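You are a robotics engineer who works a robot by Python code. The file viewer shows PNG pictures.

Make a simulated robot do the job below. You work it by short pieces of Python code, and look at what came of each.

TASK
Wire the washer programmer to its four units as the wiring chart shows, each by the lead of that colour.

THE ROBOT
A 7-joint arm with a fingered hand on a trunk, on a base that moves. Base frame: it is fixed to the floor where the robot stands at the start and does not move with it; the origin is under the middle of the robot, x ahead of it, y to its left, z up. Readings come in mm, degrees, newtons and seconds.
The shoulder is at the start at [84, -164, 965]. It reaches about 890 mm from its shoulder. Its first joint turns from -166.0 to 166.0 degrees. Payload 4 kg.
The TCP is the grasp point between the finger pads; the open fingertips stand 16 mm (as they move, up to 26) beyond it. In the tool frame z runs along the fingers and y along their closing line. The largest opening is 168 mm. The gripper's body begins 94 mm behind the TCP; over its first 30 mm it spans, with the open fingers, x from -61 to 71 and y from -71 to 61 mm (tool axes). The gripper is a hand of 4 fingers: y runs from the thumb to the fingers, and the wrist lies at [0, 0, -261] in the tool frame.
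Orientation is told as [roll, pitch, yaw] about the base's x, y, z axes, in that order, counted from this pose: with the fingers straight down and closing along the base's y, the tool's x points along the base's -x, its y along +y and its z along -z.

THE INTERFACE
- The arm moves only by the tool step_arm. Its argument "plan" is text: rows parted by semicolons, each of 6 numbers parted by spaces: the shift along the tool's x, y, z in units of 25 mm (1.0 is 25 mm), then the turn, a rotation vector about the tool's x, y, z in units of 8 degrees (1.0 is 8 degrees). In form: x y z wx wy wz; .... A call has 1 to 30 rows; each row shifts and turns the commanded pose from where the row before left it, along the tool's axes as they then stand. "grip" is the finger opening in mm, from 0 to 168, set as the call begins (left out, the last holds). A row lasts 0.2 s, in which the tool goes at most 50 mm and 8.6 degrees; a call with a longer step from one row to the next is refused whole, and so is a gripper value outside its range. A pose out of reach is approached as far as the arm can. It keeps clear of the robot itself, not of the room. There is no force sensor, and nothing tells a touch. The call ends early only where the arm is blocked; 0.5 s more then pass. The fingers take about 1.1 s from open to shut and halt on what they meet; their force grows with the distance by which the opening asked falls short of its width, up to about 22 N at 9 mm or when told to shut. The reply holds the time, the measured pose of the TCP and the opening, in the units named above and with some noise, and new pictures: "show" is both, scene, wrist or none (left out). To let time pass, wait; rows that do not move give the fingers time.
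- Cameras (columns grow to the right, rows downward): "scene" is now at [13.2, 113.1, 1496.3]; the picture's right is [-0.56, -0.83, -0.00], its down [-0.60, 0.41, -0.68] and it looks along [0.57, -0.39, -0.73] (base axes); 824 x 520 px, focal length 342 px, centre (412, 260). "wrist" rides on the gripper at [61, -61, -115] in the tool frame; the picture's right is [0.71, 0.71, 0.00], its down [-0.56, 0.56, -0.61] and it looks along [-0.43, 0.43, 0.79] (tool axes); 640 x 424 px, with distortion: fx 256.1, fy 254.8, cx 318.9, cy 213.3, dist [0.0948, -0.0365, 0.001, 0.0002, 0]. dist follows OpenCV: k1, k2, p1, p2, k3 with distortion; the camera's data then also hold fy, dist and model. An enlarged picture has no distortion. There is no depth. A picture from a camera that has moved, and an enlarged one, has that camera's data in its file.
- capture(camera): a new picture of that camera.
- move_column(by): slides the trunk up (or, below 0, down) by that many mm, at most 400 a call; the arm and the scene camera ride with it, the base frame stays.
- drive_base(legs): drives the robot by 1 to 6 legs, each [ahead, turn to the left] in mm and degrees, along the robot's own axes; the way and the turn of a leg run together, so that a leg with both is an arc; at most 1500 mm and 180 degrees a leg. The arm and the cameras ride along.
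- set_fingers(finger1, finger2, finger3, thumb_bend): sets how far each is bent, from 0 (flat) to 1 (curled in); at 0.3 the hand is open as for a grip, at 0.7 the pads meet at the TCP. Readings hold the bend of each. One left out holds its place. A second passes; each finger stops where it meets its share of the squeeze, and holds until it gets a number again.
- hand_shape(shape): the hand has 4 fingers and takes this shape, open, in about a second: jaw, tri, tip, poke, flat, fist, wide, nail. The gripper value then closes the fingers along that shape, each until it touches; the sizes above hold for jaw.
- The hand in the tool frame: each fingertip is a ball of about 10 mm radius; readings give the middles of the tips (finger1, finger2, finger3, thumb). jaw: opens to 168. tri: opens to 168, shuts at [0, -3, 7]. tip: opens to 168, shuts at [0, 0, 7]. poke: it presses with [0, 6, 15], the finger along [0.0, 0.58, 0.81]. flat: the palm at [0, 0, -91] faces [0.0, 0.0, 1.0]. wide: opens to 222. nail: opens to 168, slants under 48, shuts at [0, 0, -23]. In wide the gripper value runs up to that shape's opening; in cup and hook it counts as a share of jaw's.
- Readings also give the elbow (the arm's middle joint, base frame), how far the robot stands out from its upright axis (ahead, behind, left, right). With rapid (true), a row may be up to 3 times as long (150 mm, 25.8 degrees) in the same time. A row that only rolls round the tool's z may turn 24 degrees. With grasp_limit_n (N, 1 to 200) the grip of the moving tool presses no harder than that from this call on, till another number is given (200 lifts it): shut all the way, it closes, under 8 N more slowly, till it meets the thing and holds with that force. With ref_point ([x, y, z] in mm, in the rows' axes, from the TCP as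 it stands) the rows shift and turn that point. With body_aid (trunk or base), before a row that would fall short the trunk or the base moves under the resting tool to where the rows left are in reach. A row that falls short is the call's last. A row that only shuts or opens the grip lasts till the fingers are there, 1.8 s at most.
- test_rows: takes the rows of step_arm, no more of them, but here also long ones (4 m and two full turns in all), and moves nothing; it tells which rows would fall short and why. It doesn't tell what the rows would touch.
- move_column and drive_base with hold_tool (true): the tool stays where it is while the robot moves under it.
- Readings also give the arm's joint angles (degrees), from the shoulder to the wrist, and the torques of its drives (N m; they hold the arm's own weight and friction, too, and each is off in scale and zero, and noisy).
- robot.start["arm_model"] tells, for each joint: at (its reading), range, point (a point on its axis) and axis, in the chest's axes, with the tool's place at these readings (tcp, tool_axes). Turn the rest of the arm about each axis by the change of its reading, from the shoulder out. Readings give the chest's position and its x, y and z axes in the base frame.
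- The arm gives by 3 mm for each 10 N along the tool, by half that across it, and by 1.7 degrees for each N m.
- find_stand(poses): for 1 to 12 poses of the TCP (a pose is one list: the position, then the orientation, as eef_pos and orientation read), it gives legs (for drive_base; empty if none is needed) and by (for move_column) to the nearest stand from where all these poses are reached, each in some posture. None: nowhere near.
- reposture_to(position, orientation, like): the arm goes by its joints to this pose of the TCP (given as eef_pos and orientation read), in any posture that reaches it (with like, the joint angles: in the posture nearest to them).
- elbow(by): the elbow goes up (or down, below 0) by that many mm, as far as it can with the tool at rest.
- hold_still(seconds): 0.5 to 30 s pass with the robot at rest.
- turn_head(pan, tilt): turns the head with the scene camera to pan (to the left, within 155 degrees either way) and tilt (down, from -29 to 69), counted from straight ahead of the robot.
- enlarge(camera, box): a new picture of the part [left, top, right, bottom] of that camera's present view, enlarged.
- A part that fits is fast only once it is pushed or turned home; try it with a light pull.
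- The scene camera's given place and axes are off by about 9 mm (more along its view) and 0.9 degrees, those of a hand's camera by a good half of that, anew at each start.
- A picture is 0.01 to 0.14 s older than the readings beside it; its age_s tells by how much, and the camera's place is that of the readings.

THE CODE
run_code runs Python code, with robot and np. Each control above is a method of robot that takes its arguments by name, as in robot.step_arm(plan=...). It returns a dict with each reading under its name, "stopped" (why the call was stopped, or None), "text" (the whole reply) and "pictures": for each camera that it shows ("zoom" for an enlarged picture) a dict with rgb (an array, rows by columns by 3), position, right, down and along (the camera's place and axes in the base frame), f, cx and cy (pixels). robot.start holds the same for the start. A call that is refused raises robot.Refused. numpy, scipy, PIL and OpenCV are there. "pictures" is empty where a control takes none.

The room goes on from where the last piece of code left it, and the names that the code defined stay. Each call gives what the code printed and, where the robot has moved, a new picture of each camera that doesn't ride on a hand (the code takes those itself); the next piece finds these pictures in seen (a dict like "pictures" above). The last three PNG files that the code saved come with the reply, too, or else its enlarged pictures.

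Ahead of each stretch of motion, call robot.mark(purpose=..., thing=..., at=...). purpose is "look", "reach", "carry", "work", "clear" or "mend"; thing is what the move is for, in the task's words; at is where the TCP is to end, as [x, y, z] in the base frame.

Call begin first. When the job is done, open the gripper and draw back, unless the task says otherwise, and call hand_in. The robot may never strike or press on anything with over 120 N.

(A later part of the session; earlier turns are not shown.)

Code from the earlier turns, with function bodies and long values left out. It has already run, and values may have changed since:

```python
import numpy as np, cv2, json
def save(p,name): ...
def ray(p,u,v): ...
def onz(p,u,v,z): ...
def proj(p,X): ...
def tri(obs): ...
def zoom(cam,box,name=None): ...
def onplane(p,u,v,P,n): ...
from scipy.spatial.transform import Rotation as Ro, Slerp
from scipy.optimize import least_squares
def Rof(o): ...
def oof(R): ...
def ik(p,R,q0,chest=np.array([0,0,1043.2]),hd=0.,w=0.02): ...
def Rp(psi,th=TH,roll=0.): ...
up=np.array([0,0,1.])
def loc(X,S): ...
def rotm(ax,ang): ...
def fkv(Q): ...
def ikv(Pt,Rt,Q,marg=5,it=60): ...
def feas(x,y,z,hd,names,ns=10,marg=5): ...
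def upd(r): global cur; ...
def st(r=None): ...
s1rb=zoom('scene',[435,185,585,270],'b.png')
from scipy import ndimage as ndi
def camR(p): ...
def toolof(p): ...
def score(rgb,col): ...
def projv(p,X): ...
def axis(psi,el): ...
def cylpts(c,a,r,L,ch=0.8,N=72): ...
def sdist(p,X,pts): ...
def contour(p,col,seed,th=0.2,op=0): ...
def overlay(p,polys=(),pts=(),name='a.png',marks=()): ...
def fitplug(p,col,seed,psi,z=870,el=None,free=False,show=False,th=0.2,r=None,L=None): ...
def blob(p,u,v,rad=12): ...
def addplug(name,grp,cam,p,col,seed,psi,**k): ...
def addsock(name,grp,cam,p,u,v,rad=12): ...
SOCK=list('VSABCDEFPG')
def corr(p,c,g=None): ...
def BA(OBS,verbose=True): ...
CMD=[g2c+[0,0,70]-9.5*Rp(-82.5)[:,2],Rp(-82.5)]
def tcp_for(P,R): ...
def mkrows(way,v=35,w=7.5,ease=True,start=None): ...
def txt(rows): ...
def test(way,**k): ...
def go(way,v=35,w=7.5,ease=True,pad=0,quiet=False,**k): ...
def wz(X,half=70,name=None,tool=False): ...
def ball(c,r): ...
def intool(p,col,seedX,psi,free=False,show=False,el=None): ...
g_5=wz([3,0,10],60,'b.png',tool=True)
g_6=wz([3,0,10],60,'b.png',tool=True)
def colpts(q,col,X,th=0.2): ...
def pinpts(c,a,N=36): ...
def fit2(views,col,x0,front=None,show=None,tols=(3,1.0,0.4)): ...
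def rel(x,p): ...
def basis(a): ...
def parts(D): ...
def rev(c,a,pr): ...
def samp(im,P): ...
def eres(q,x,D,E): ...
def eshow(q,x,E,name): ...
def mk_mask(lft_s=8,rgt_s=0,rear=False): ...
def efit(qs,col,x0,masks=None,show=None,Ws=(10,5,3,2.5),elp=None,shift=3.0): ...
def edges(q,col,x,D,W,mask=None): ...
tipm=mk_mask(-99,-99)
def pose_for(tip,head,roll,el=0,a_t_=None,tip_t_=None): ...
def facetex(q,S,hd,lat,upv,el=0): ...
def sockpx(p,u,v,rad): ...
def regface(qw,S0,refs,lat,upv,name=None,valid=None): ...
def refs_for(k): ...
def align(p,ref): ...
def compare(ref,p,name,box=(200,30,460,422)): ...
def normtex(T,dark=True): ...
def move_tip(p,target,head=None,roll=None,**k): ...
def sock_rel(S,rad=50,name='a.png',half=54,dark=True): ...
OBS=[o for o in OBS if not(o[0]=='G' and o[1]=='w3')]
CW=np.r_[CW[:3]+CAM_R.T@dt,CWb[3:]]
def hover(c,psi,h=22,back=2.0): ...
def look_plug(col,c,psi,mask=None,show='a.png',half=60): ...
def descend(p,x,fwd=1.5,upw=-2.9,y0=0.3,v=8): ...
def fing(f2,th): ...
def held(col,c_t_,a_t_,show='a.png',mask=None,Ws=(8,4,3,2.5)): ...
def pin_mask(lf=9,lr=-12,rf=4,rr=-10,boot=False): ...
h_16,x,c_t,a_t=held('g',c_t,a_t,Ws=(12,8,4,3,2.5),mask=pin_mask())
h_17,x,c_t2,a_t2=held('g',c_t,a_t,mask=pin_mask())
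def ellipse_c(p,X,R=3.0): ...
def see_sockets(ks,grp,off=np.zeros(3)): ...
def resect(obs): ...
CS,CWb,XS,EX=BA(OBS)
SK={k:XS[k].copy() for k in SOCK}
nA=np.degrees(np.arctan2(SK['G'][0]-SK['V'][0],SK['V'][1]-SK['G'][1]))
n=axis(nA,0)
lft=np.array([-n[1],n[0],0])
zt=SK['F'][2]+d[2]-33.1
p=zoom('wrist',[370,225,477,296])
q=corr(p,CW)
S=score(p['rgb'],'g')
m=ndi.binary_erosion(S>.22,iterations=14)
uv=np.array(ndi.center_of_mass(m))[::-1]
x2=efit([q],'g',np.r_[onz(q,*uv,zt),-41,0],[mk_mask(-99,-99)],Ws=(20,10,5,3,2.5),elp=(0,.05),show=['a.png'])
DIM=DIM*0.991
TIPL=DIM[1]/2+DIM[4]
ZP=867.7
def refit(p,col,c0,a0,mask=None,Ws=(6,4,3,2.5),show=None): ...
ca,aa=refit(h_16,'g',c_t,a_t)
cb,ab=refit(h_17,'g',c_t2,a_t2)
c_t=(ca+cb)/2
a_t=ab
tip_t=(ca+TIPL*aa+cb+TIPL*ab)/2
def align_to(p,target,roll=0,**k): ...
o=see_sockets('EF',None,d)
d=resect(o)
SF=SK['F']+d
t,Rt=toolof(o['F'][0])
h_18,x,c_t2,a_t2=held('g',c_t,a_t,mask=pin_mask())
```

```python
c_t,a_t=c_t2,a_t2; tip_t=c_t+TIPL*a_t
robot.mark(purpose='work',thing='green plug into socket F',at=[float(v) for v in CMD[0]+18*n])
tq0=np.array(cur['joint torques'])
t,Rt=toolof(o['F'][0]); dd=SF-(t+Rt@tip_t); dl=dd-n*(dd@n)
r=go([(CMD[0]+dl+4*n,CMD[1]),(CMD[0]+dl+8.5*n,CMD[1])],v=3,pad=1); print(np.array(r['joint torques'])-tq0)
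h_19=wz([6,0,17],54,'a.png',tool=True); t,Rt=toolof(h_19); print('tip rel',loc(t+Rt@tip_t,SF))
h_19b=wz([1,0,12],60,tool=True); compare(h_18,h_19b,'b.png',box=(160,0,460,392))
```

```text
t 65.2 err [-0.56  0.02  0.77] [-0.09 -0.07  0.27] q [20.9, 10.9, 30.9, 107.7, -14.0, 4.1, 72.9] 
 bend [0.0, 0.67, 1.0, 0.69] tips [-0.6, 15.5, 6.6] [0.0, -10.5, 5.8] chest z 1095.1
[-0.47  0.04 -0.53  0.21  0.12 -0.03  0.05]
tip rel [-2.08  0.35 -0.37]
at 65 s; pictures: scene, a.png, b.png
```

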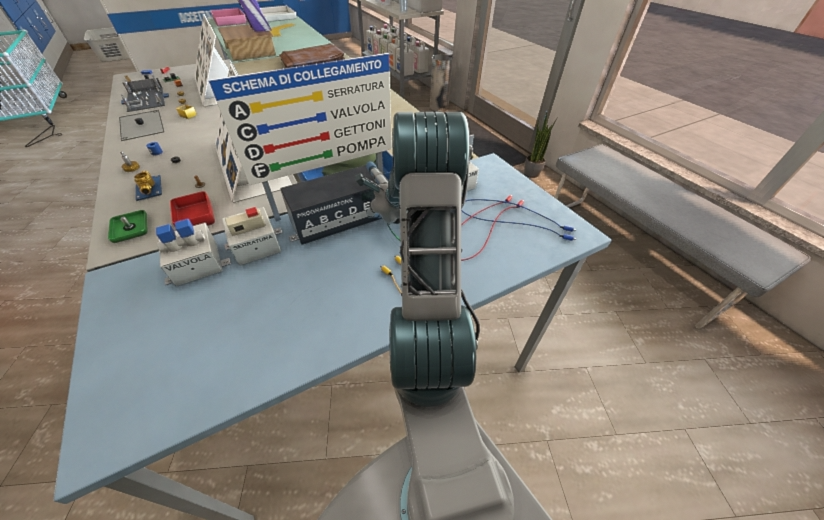

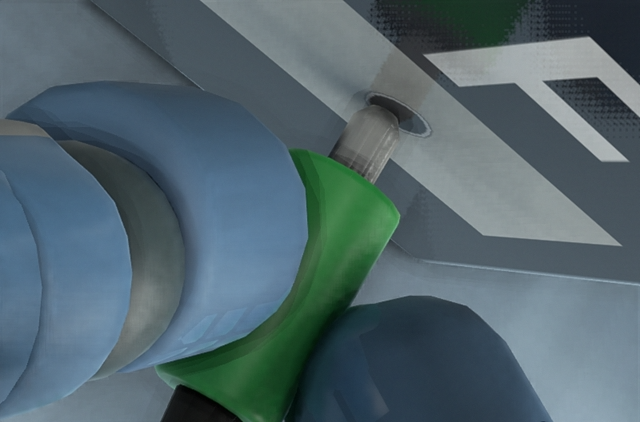

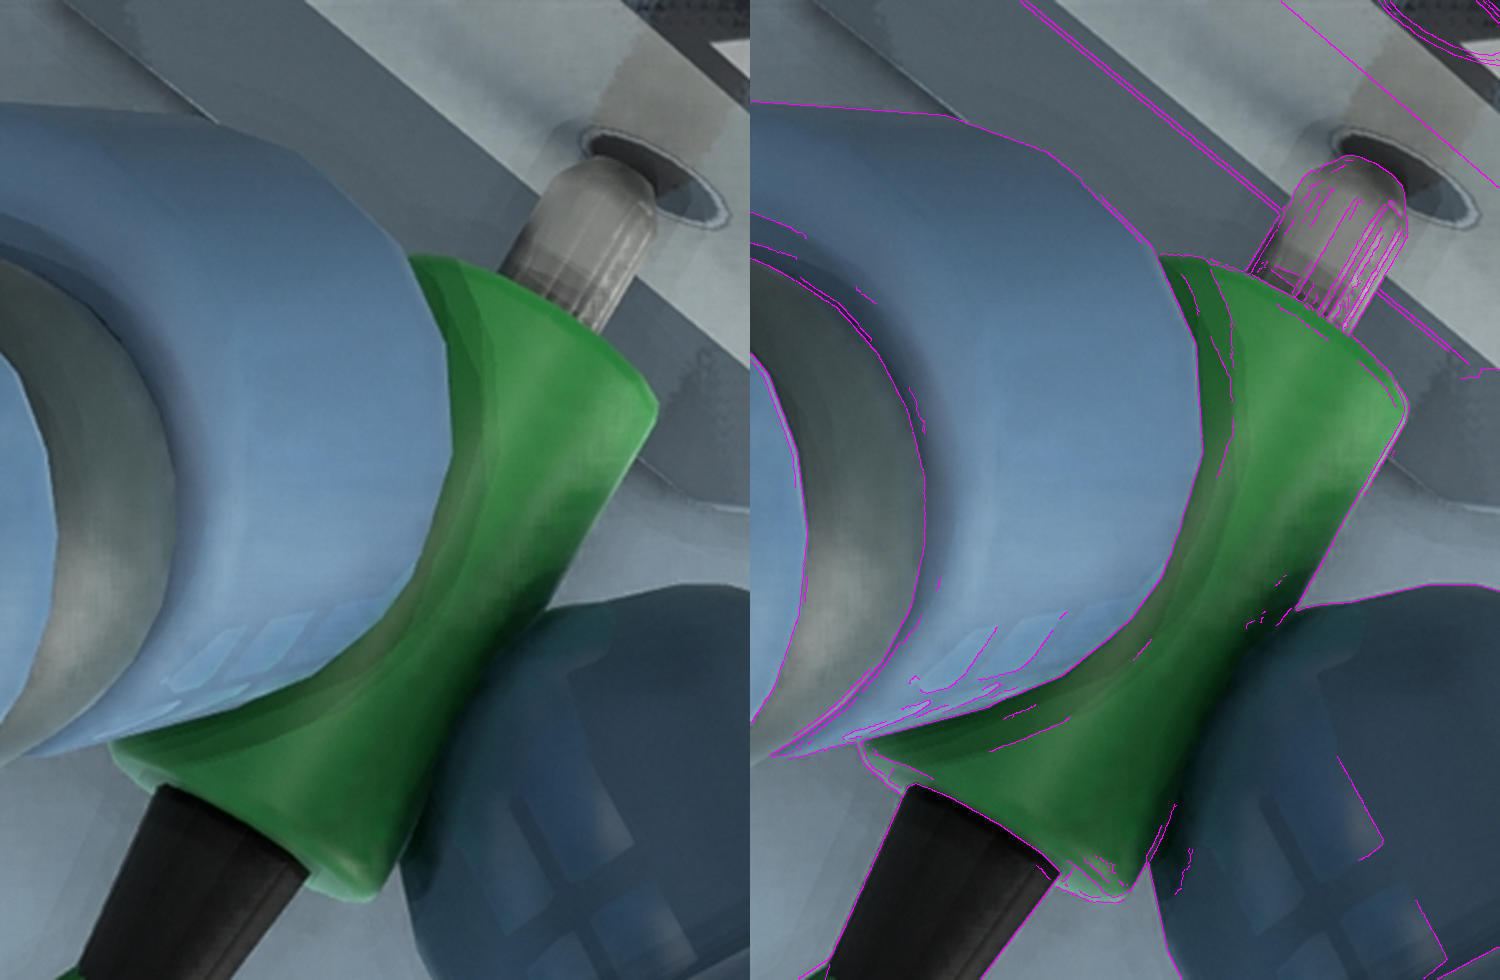

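```python
o=see_sockets('E',None,d); o['F']=(h_19,np.array([397.,114.5])); 
try: print(ellipse_c(h_19,SK['F']+d-1.5*n))
except Exception as e: print(e)
d=resect(o); SF=SK['F']+d; t,Rt=toolof(h_19); print('tip rel',loc(t+Rt@tip_t,SF))
q=corr(h_19,CW); tt=np.linspace(0,2*np.pi,40); ring=lambda S,r_: S+r_*(np.outer(np.cos(tt),lft)+np.outer(np.sin(tt),up))
def bigview(p,S,name='a.png'):
    q=corr(p,CW); t,Rt=toolof(p); u,v=projv(q,S)[0].astype(int); x0,y0=max(u-120,0),max(v-70,0); q2=dict(q); q2['rgb']=cv2.resize(np.ascontiguousarray(p['rgb'][y0:y0+200,x0:x0+240]).astype(np.uint8),None,fx=3,fy=3,interpolation=cv2.INTER_CUBIC)
    q2['f']=q['f']*3;q2['cx']=(q['cx']-x0)*3;q2['cy']=(q['cy']-y0)*3
    overlay(q2,[ring(S,4.1)]+[rev(t+Rt@c_t,Rt@a_t,pp) for pp in parts(DIM)[:2]],name=name)
bigview(h_19,SF)
```

```text
E [319.02 229.38] r 3.34; 
(array([397.23, 114.13]), np.float64(3.199811142634201))
offset [-1.17  1.33 -0.05] res [-0.51  0.61  0.59 -0.7 ]
tip rel [-0.06  0.91 -0.87]
at 65 s; pictures: a.png
```

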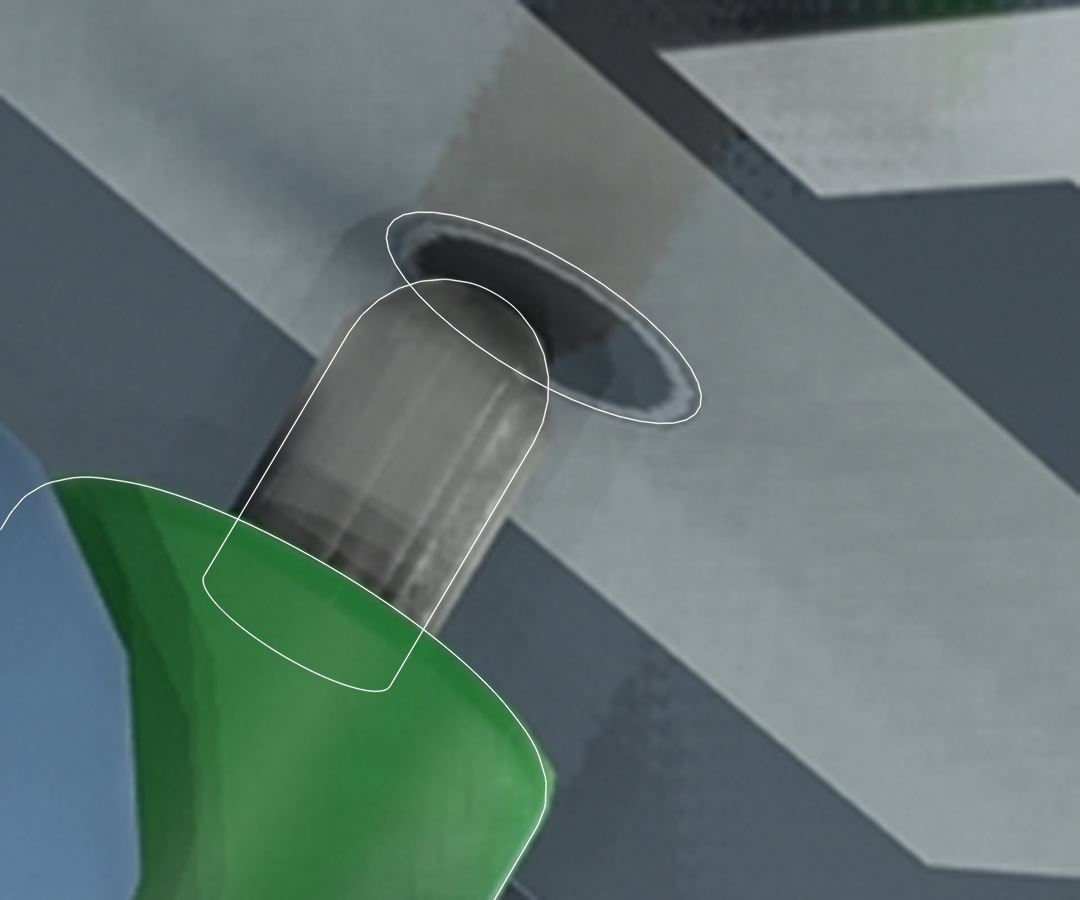

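```python
DIM[3]=2.65
p0=CMD[0]-0.9*lft+0.8*up
r=go([(p0,CMD[1])],ease=False,quiet=True) if False else None
rows=[np.r_[CMD[1].T@v/25,0,0,0] for v in (p0-CMD[0],1.0*n,1.0*n,1.0*n,0*n)]
r=upd(robot.step_arm(plan=txt(rows))); CMD[0]=p0+3*n; print(r['stopped'],r['fingertips'][1],r['fingertips'][3],np.array(r['joint torques'])-tq0)
def status(sock,others,name='a.png',ref=None):
    global d
    p=wz([6,0,17],54,tool=True); pb=wz([1,0,12],60,tool=True)
    if ref is not None: compare(ref,pb,'b.png',box=(160,0,460,392))
    o=see_sockets(others,None,d); k=others[0]; q=corr(o[k][0],CW); o_,dr=ray(q,*o[k][1]); t,Rt=toolof(p)
    X=o_+dr*((SK[k]+d-o_)@dr); d=X-SK[k]; S=SK[sock]+d; print('tip rel (if not slipped)',loc(t+Rt@tip_t,S)); bigview(p,S,name); return pb
h_20=status('F','E',ref=h_19b)
```

```text
None [0.3, 9.5, 3.7] [-1.0, -7.3, 5.8] [-0.3   0.26 -0.27 -0.08  0.01  0.02  0.05]
E [330.81 216.73] r 3.27; 
tip rel (if not slipped) [ 3.16 -1.18 -0.19]
at 66 s; pictures: scene, b.png, a.png
```

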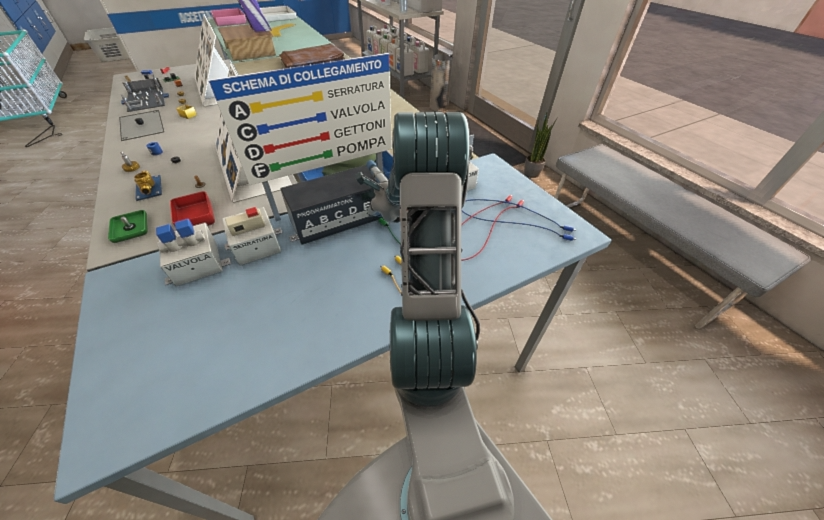

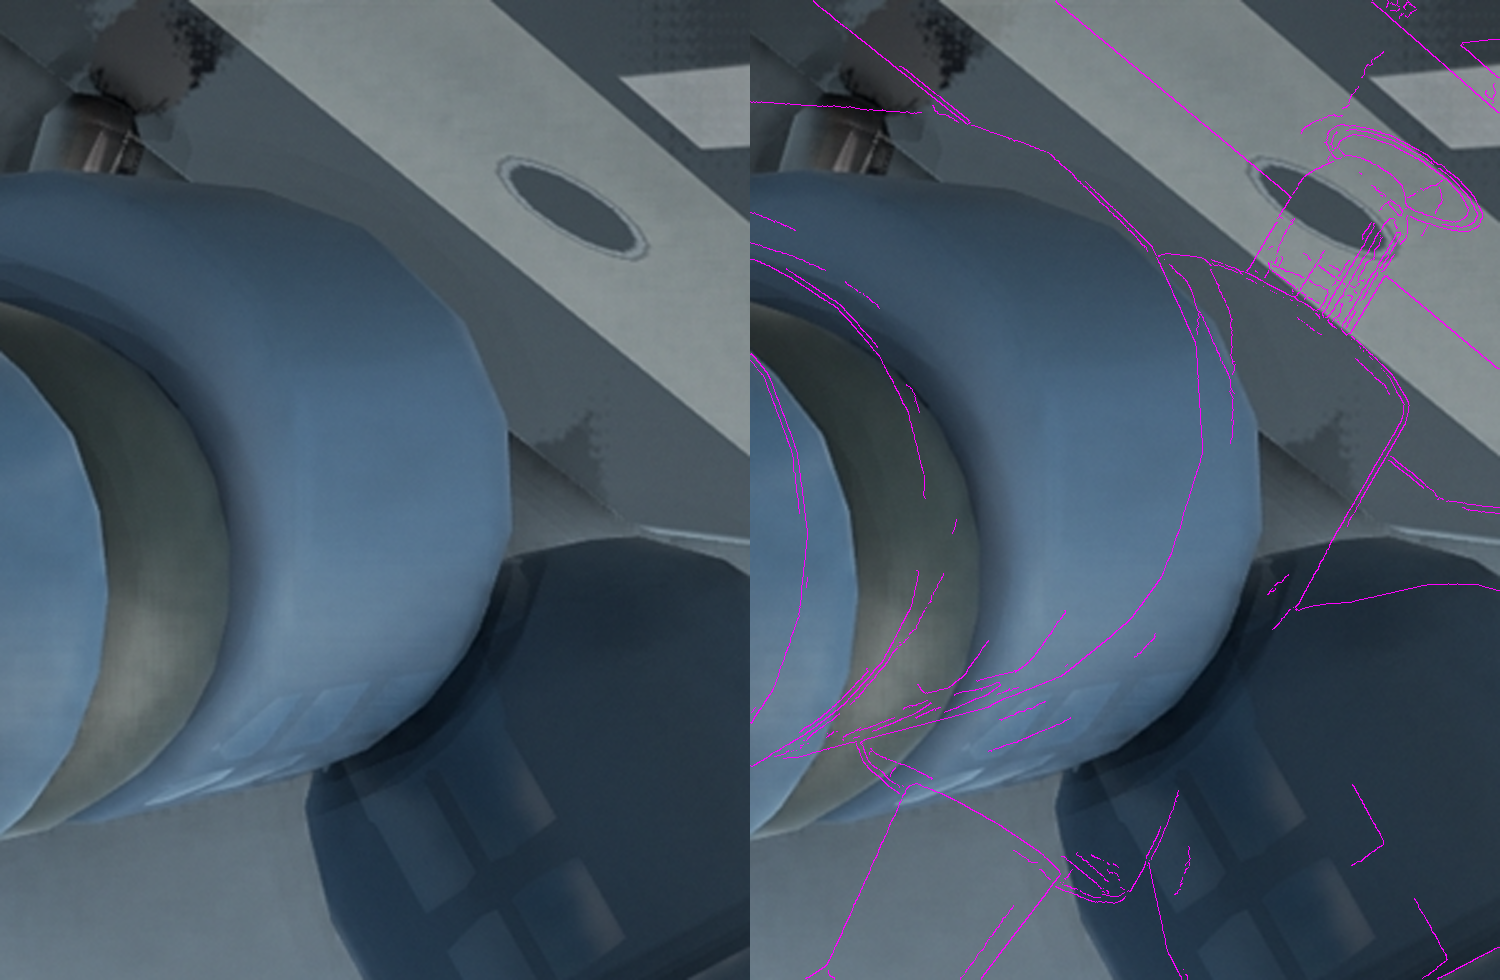

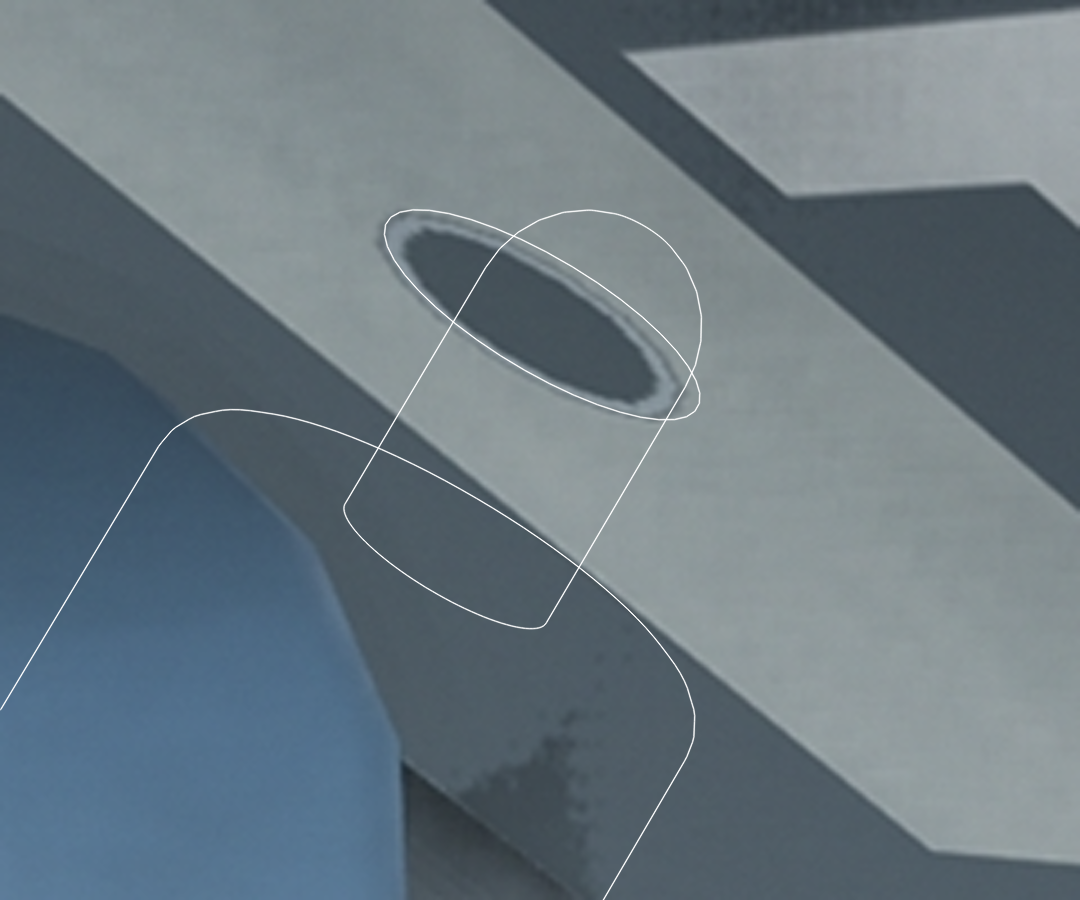

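```python
w=robot.capture(camera='wrist')['pictures']['wrist']; save(w,'a.png')
sz=zoom('scene',[335,190,425,270],'b.png')
p=zoom('wrist',[225,130,385,236],'c.png')
print(np.array(cur['eef_pos'])-CMD[0],cur['joint torques'],tq0)
```

```text
[-0.26 -0.8   0.27] [0.46, 0.71, -13.42, -5.71, -0.63, -1.06, -0.03] [  0.76   0.45 -13.15  -5.63  -0.64  -1.08  -0.08]
at 66 s; pictures: a.png, b.png, c.png
```

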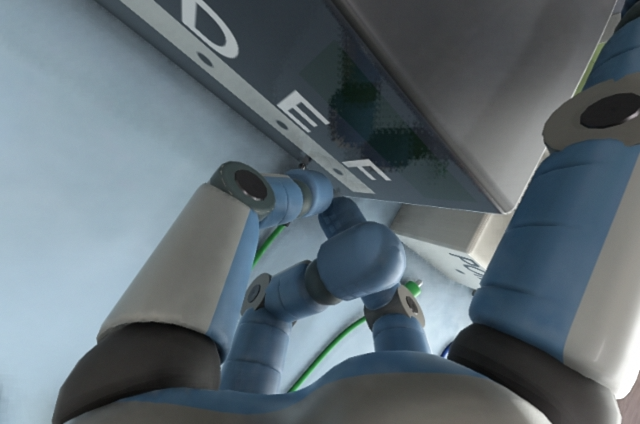

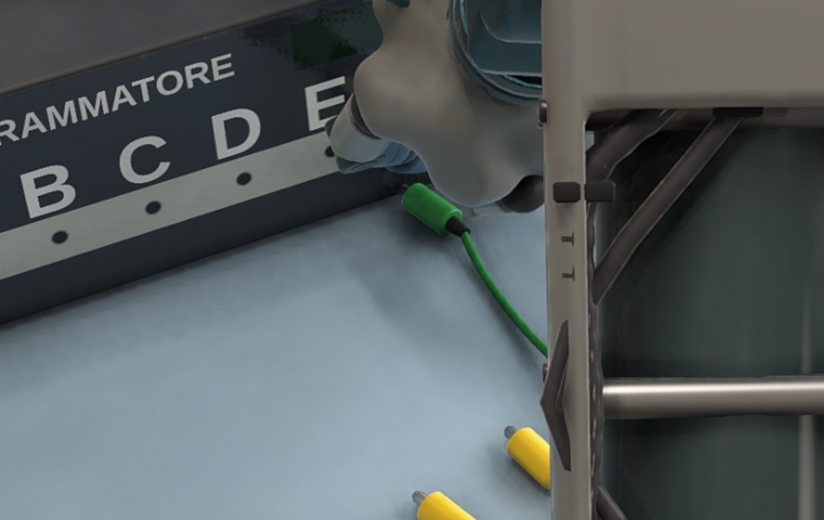

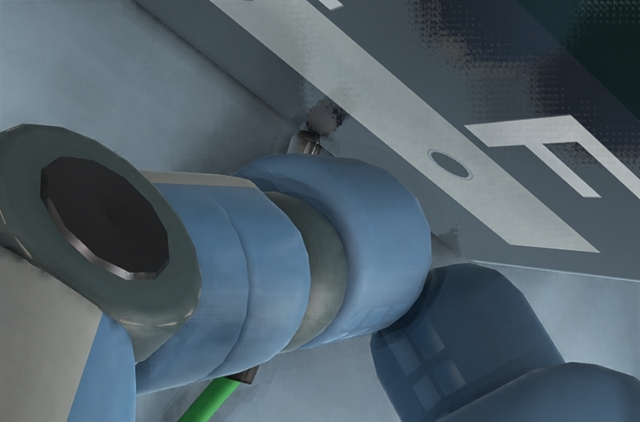

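```python
compare(g_5,g_6,'a.png',box=(160,30,460,422))
compare(h_16,h_18,'b.png',box=(160,30,460,422))
m1=pin_mask(9,-99,4,-12)
for nm,g,c0,a0 in [('g5',g_5,[.5,5,12.5],[.7,-.11,.7]),('g6',g_6,[0,4.5,15],[.73,-.16,.66])]:
    print(nm); refit(g,'g',np.array(c0),np.array(a0)/np.linalg.norm(a0),mask=m1,Ws=(12,8,4,3,2.5),show='c.png')
```

```text
g5
efit [562.78 131.97 868.85 -75.5   -0.19] sd [0.07 0.08 0.14 0.15 0.25] res 0.2 [[129, 38, 0]]
 in tool [ 1.2   3.84 12.98] axis [ 0.7  -0.1   0.71] fwd 5.1 up -3.4
 tip [16.68  1.51 28.76]
g6
efit [564.52 129.12 894.45 -73.05  -0.08] sd [0.16 0.2  0.33 0.22 0.29] res 0.25 [[117, 38, 0]]
 in tool [ 0.12  3.6  15.93] axis [ 0.7  -0.15  0.7 ] fwd 6.4 up -6.2
 tip [15.67  0.35 31.49]
at 66 s; pictures: a.png, b.png, c.png
```

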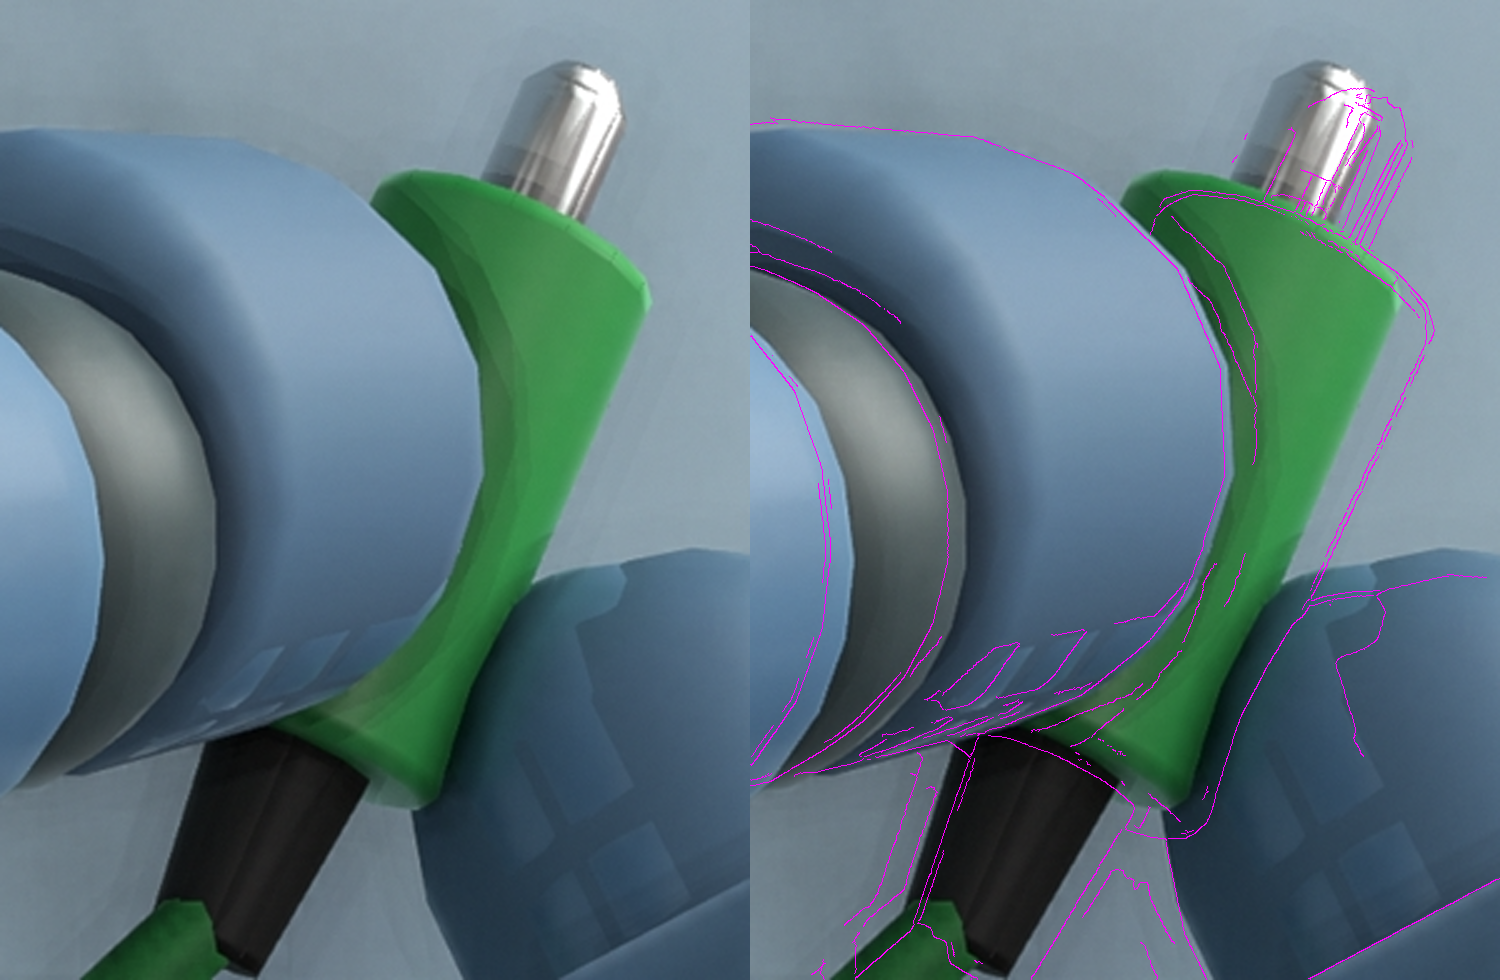

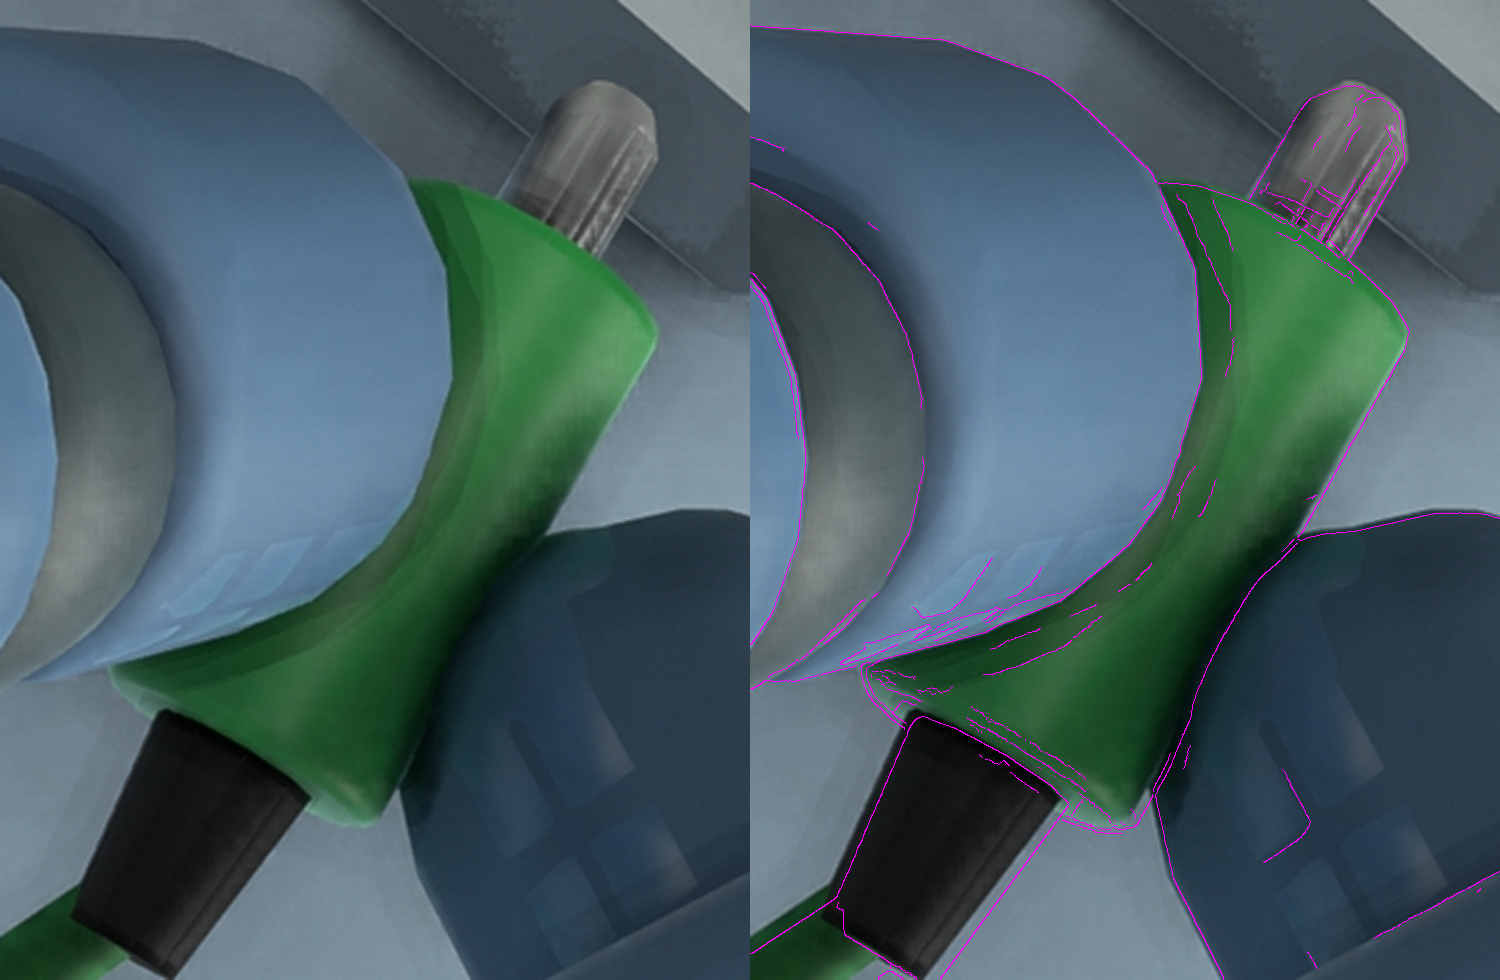

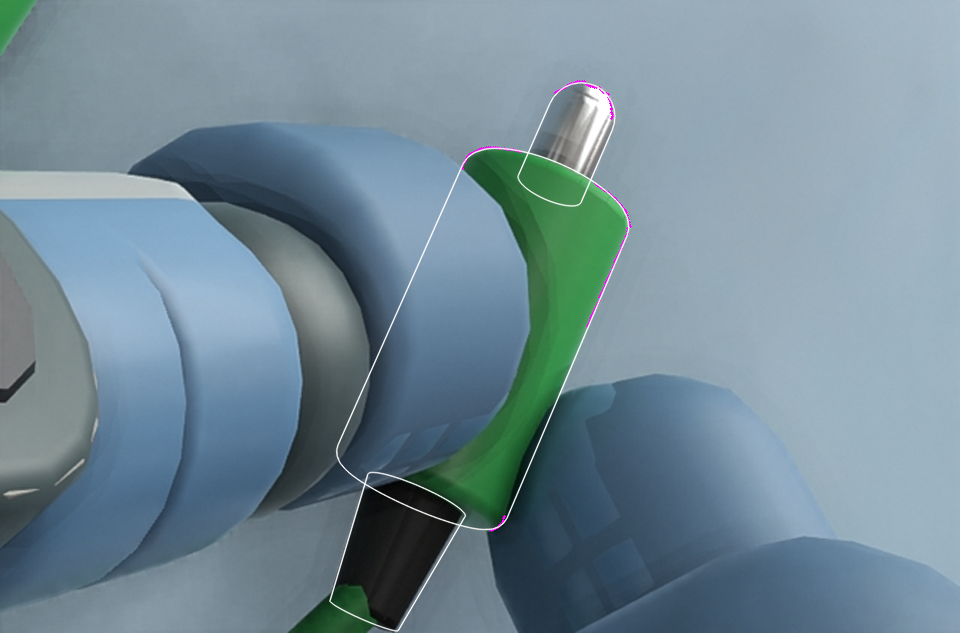

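```python
R=Rp(-6); P=np.array([625,-310,925.])
robot.mark(purpose='mend',thing='green lead: draw it back from the boxes by its loop',at=[float(v) for v in tcp_for(P,R)])
fing(0.66,0.66)
r=go([(CMD[0]-30*n+[0,0,4],CMD[1]),(tcp_for(P,R),R)],v=30,pad=1,grasp_limit_n=4)
w=robot.capture(camera='wrist')['pictures']['wrist']; save(w,'a.png')
sz=zoom('scene',[340,190,500,310],'b.png')
```

```text
bend [0.0, 0.66, 1.0, 0.66] [ 0.3 17.3  7. ] [ -0.4 -17.9   7.5] dist 35.2 dq [-0.44  0.03 -0.32  0.04  0.09  0.05  0.06] None
t 68.7 err [ 1.52 -0.72  0.55] [-0.14  0.01  0.06] q [32.0, 14.7, 21.0, 125.9, -27.6, -3.5, 56.7] 
 bend [0.0, 0.66, 1.0, 0.66] tips [-0.2, 18.0, 6.7] [-0.4, -17.9, 7.5] chest z 1095.1
at 69 s; pictures: scene, a.png, b.png
```

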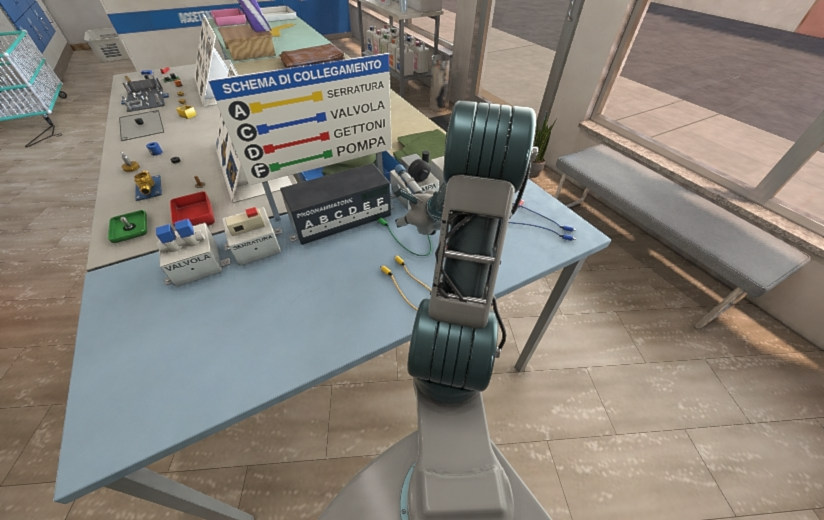

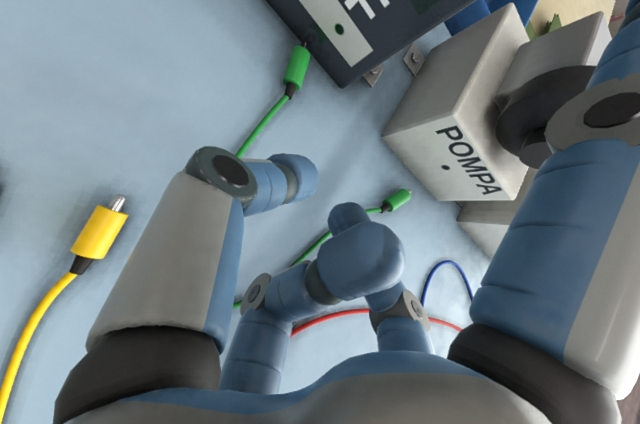

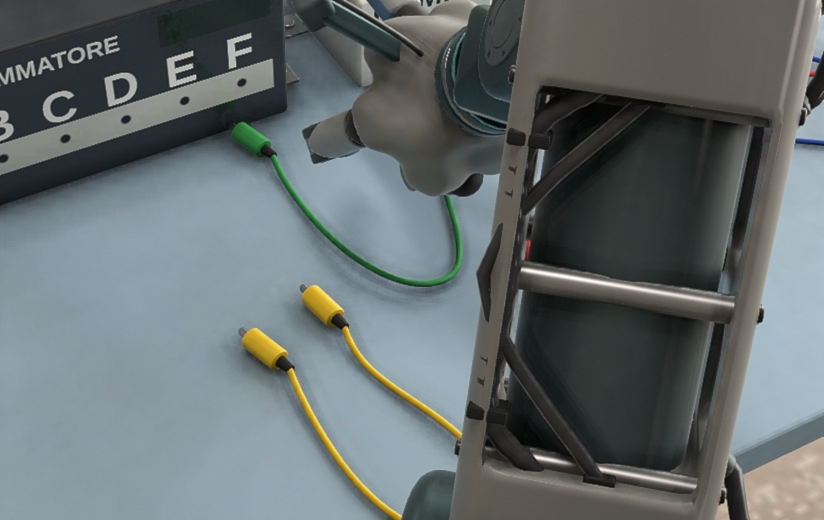

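```python
q=corr(sz,CS); ZT=ZP-6.9
for uv in [(275,160),(300,205),(350,255),(400,281),(430,284),(452,273),(460,250),(450,200)]: print(onz(q,*uv,ZT+2),end=' ')
print('\nyellow',[onz(q,*uv,ZT+2) for uv in [(345,328),(370,370),(420,402),(458,435)]])
qw=corr(w,CW); print('green wrist',[onz(qw,*uv,ZT+2) for uv in [(285,98),(240,152),(236,305),(300,258),(325,236),(375,210)]]); print('red',[onz(qw,*uv,ZT+2) for uv in [(295,330),(330,316),(365,311),(440,322)]])
print([onz(corr(s1rb,CS),*uv,ZT+2) for uv in [(66,370),(90,420),(150,437),(220,412)]])
```

```text
[ 697.06 -276.67  862.8 ] [ 649.51 -266.82  862.8 ] [ 592.15 -268.39  862.8 ] [ 555.45 -281.74  862.8 ] [ 542.9  -295.94  862.8 ] [ 543.12 -313.21  862.8 ] [ 557.06 -329.79  862.8 ] [ 598.91 -352.46  862.8 ] 
yellow [array([ 541.03, -230.87,  862.8 ]), array([ 504.56, -224.59,  862.8 ]), array([ 468.03, -235.04,  862.8 ]), array([ 436.05, -238.96,  862.8 ])]
green wrist [array([ 696.56, -272.89,  862.8 ]), array([ 640.92, -264.48,  862.8 ]), array([ 543.23, -315.35,  862.8 ]), array([ 592.67, -345.67,  862.8 ]), array([ 619.  , -358.41,  862.8 ]), array([ 665.97, -397.07,  862.8 ])]
red [array([ 539.79, -370.54,  862.8 ]), array([ 559.64, -398.  ,  862.8 ]), array([ 575.76, -434.31,  862.8 ]), array([ 599.92, -547.77,  862.8 ])]
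[array([ 533.31, -367.03,  862.8 ]), array([ 498.95, -354.98,  862.8 ]), array([ 473.61, -372.26,  862.8 ]), array([ 467.59, -412.47,  862.8 ])]
at 69 s; pictures: none, as the robot has not moved
```

```python
R=Rp(-6); zt=877.9-7*.7071
way=[(tcp_for([595,-308,zt+22],R),R),(tcp_for([586,-306,zt],R),R)]
robot.mark(purpose='mend',thing='green lead: draw it back from the boxes by its loop',at=[float(v) for v in tcp_for([482,-298,zt],R)])
test(way+[(tcp_for([482,-298,zt],R),R)])
r=go(way,v=20); print(r['eef_pos'])
r=go([(tcp_for([482,-298,zt+.3],R),R),(tcp_for([500,-297,zt+25],R),R)],v=18); print(r['eef_pos'])
w=robot.capture(camera='wrist')['pictures']['wrist']; save(w,'a.png')
sz=zoom('scene',[340,190,500,310],'b.png')
```

```text
6 rows: every row is in reach
fingertips at the last pose, as now bent (base frame): [[555.0, -306.0, 985.0], [480.0, -316.0, 873.0], [457.0, -296.0, 932.0], [484.0, -280.0, 873.0]]
t 70.2 err [ 0.72  0.78 -0.  ] [-0.14  0.01 -0.04] q [35.5, 15.5, 27.2, 133.7, -31.0, -14.0, 46.4] 
 bend [0.0, 0.66, 1.0, 0.66] tips [-0.2, 18.0, 6.7] [-0.4, -17.9, 7.5] chest z 1095.1
[581.8, -304.7, 877.9]
t 72.8 err [ 0.42 -1.72  1.1 ] [0.08 0.09 0.07] q [18.4, 60.6, 19.4, 142.4, -42.5, 1.5, 24.6] 
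 bend [0.0, 0.66, 1.0, 0.66] tips [-0.2, 18.0, 6.7] [-0.4, -17.9, 7.5] chest z 1095.8
[495.5, -298.2, 904.0]
at 73 s; pictures: scene, a.png, b.png
```

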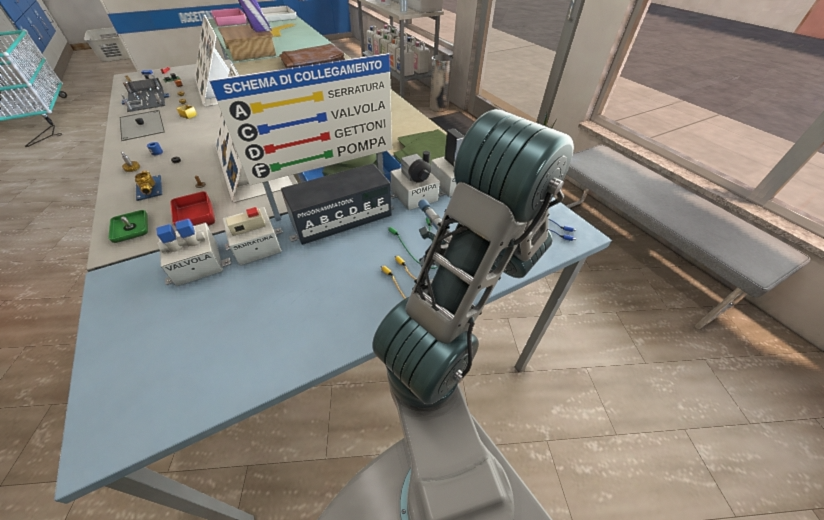

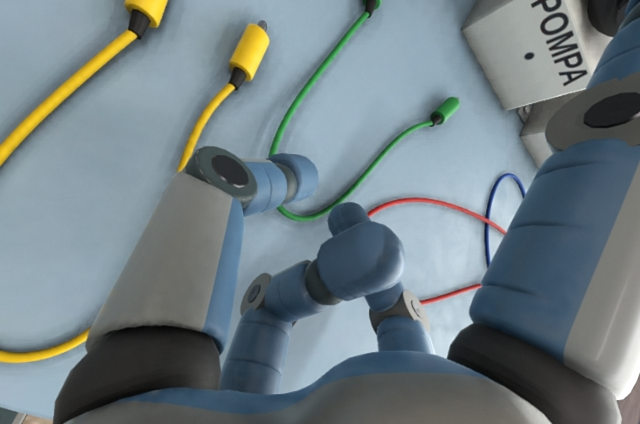

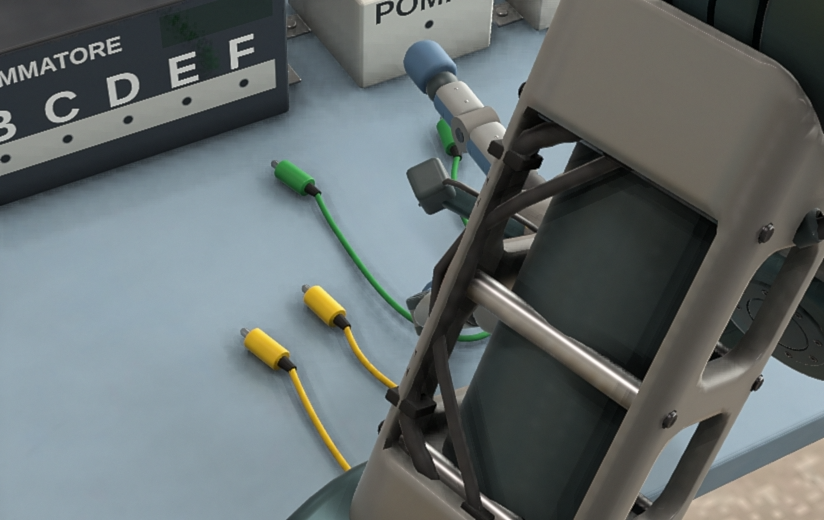

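```python
def scene_plug(col,uv,psi,show=None,pic=None):
    p=zoom('scene',[uv[0]-68,uv[1]-43,uv[0]+69,uv[1]+43]); q=corr(p,CS); S=score(p['rgb'],col); m=ndi.binary_erosion(S>.2,iterations=7); lab,k=ndi.label(m)
    cs=np.array(ndi.center_of_mass(m,lab,range(1,k+1)))[:,::-1]; c=cs[np.argmin(np.linalg.norm(cs-[412,260],axis=1))]
    x=efit([q],col,np.r_[onz(q,*c,ZP),psi,0],[tipm],Ws=(10,6,4,2.5),elp=(0,.02),show=[show] if show else None)
    c=onz(q,*projv(q,x[:3])[0],ZP); print(' on table',c,'psi %.1f'%x[3]); return c,x[3]
cg1,ps1=scene_plug('g',(393,231),10,'a.png'); print(loc(cg1,SK['F']))
p=zoom('wrist',[393,75,500,146]); q=corr(p,CW); S=score(p['rgb'],'g'); uv=np.array(ndi.center_of_mass(ndi.binary_erosion(S>.22,iterations=14)))[::-1]
xg2=efit([q],'g',np.r_[onz(q,*uv,ZP),-28,0],[tipm],Ws=(20,10,5,3,2.5),elp=(0,.05),show=['b.png']); print(loc(xg2[:3],SK['P']))
```

```text
efit [ 677.13 -280.55  860.27   10.7     0.  ] sd [2.6  1.49 2.61 0.27 0.01] res 0.09 [[78, 9, 9]]
 on table [ 669.92 -276.28  867.7 ] psi 10.7
[-69.19  -4.67 -33.2 ]
efit [ 645.73 -385.42  869.94  -22.58   -0.52] sd [0.2  0.17 0.17 0.06 0.13] res 0.19 [[267, 17, 18]]
[-82.8   29.89 -30.97]
at 73 s; pictures: a.png, b.png
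```

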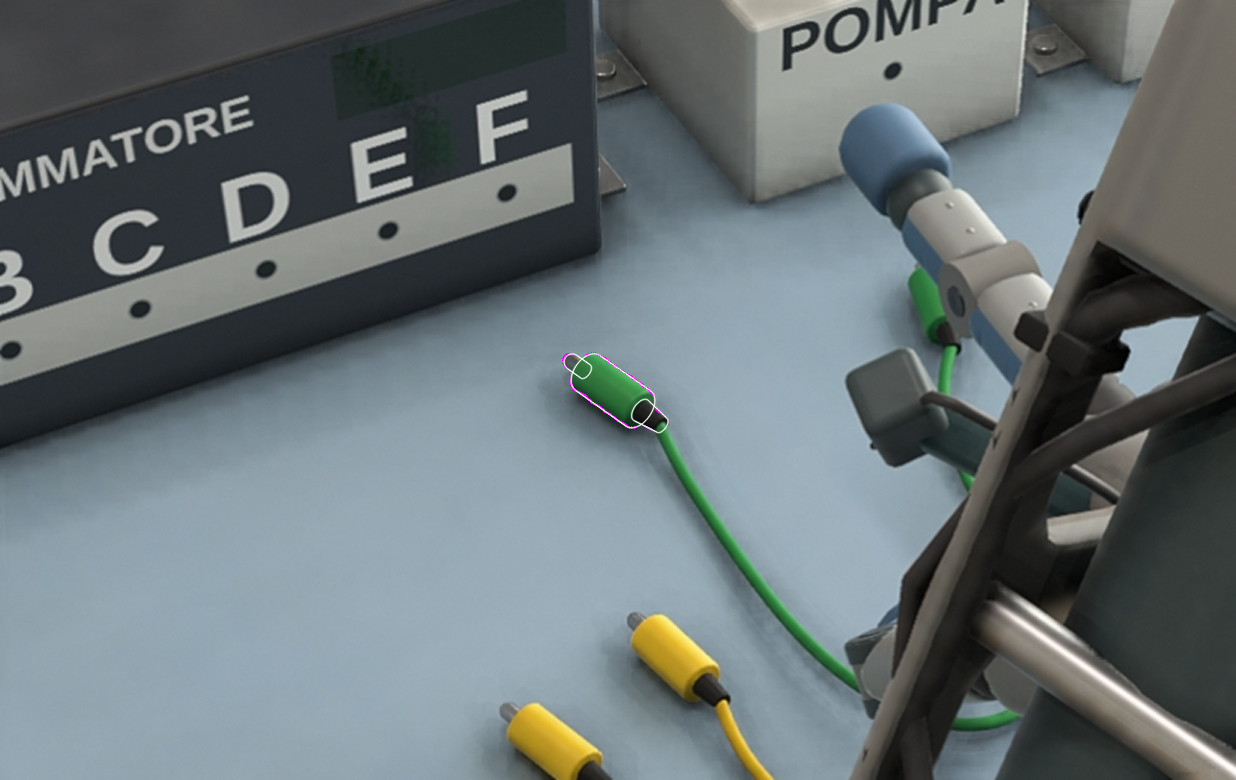

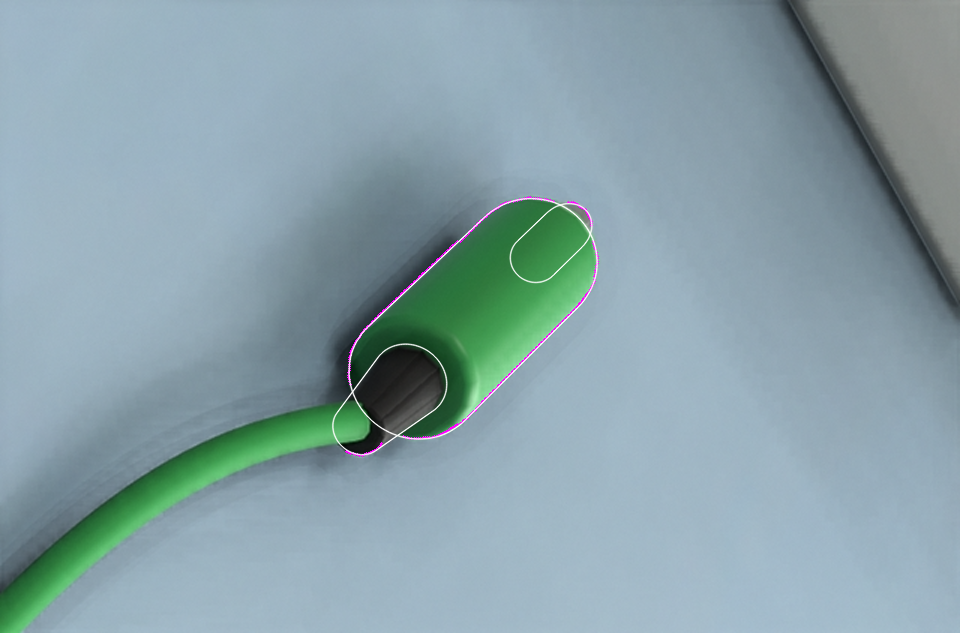

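```python
robot.mark(purpose='reach',thing='green lead, left plug',at=[float(v) for v in hover(cg1,ps1,0)[0]])
upd(robot.set_fingers(finger1=0.45,finger2=0.655,thumb_bend=0.655))
r=go([hover(cg1-60*axis(ps1,0)+[0,0,0],4,35),hover(cg1,ps1)],v=30,pad=1,grasp_limit_n=5); print(r['fingertips'][0])
k_1,x=look_plug('g',cg1,ps1)
```

```text
t 76.3 err [-4.19 -1.33  1.85] [ 0.23 -2.3   0.19] q [13.0, 42.7, 38.6, 107.4, -42.7, 7.9, 39.7] 
 bend [0.23, 0.65, 1.0, 0.65] tips [0.2, 20.3, 6.6] [-0.2, -20.1, 6.3] chest z 1095.1
[100.8, 0.1, 4.2]
efit [ 675.98 -282.22  853.97    8.22   -0.  ] sd [0.16 0.11 0.32 0.2  0.03] res 0.31 [[3, 22, 10]]
 in tool [-23.56   5.1   43.32] axis [0.68 0.05 0.73] fwd 9.0 up -42.3
at 76 s; pictures: scene, a.png
```

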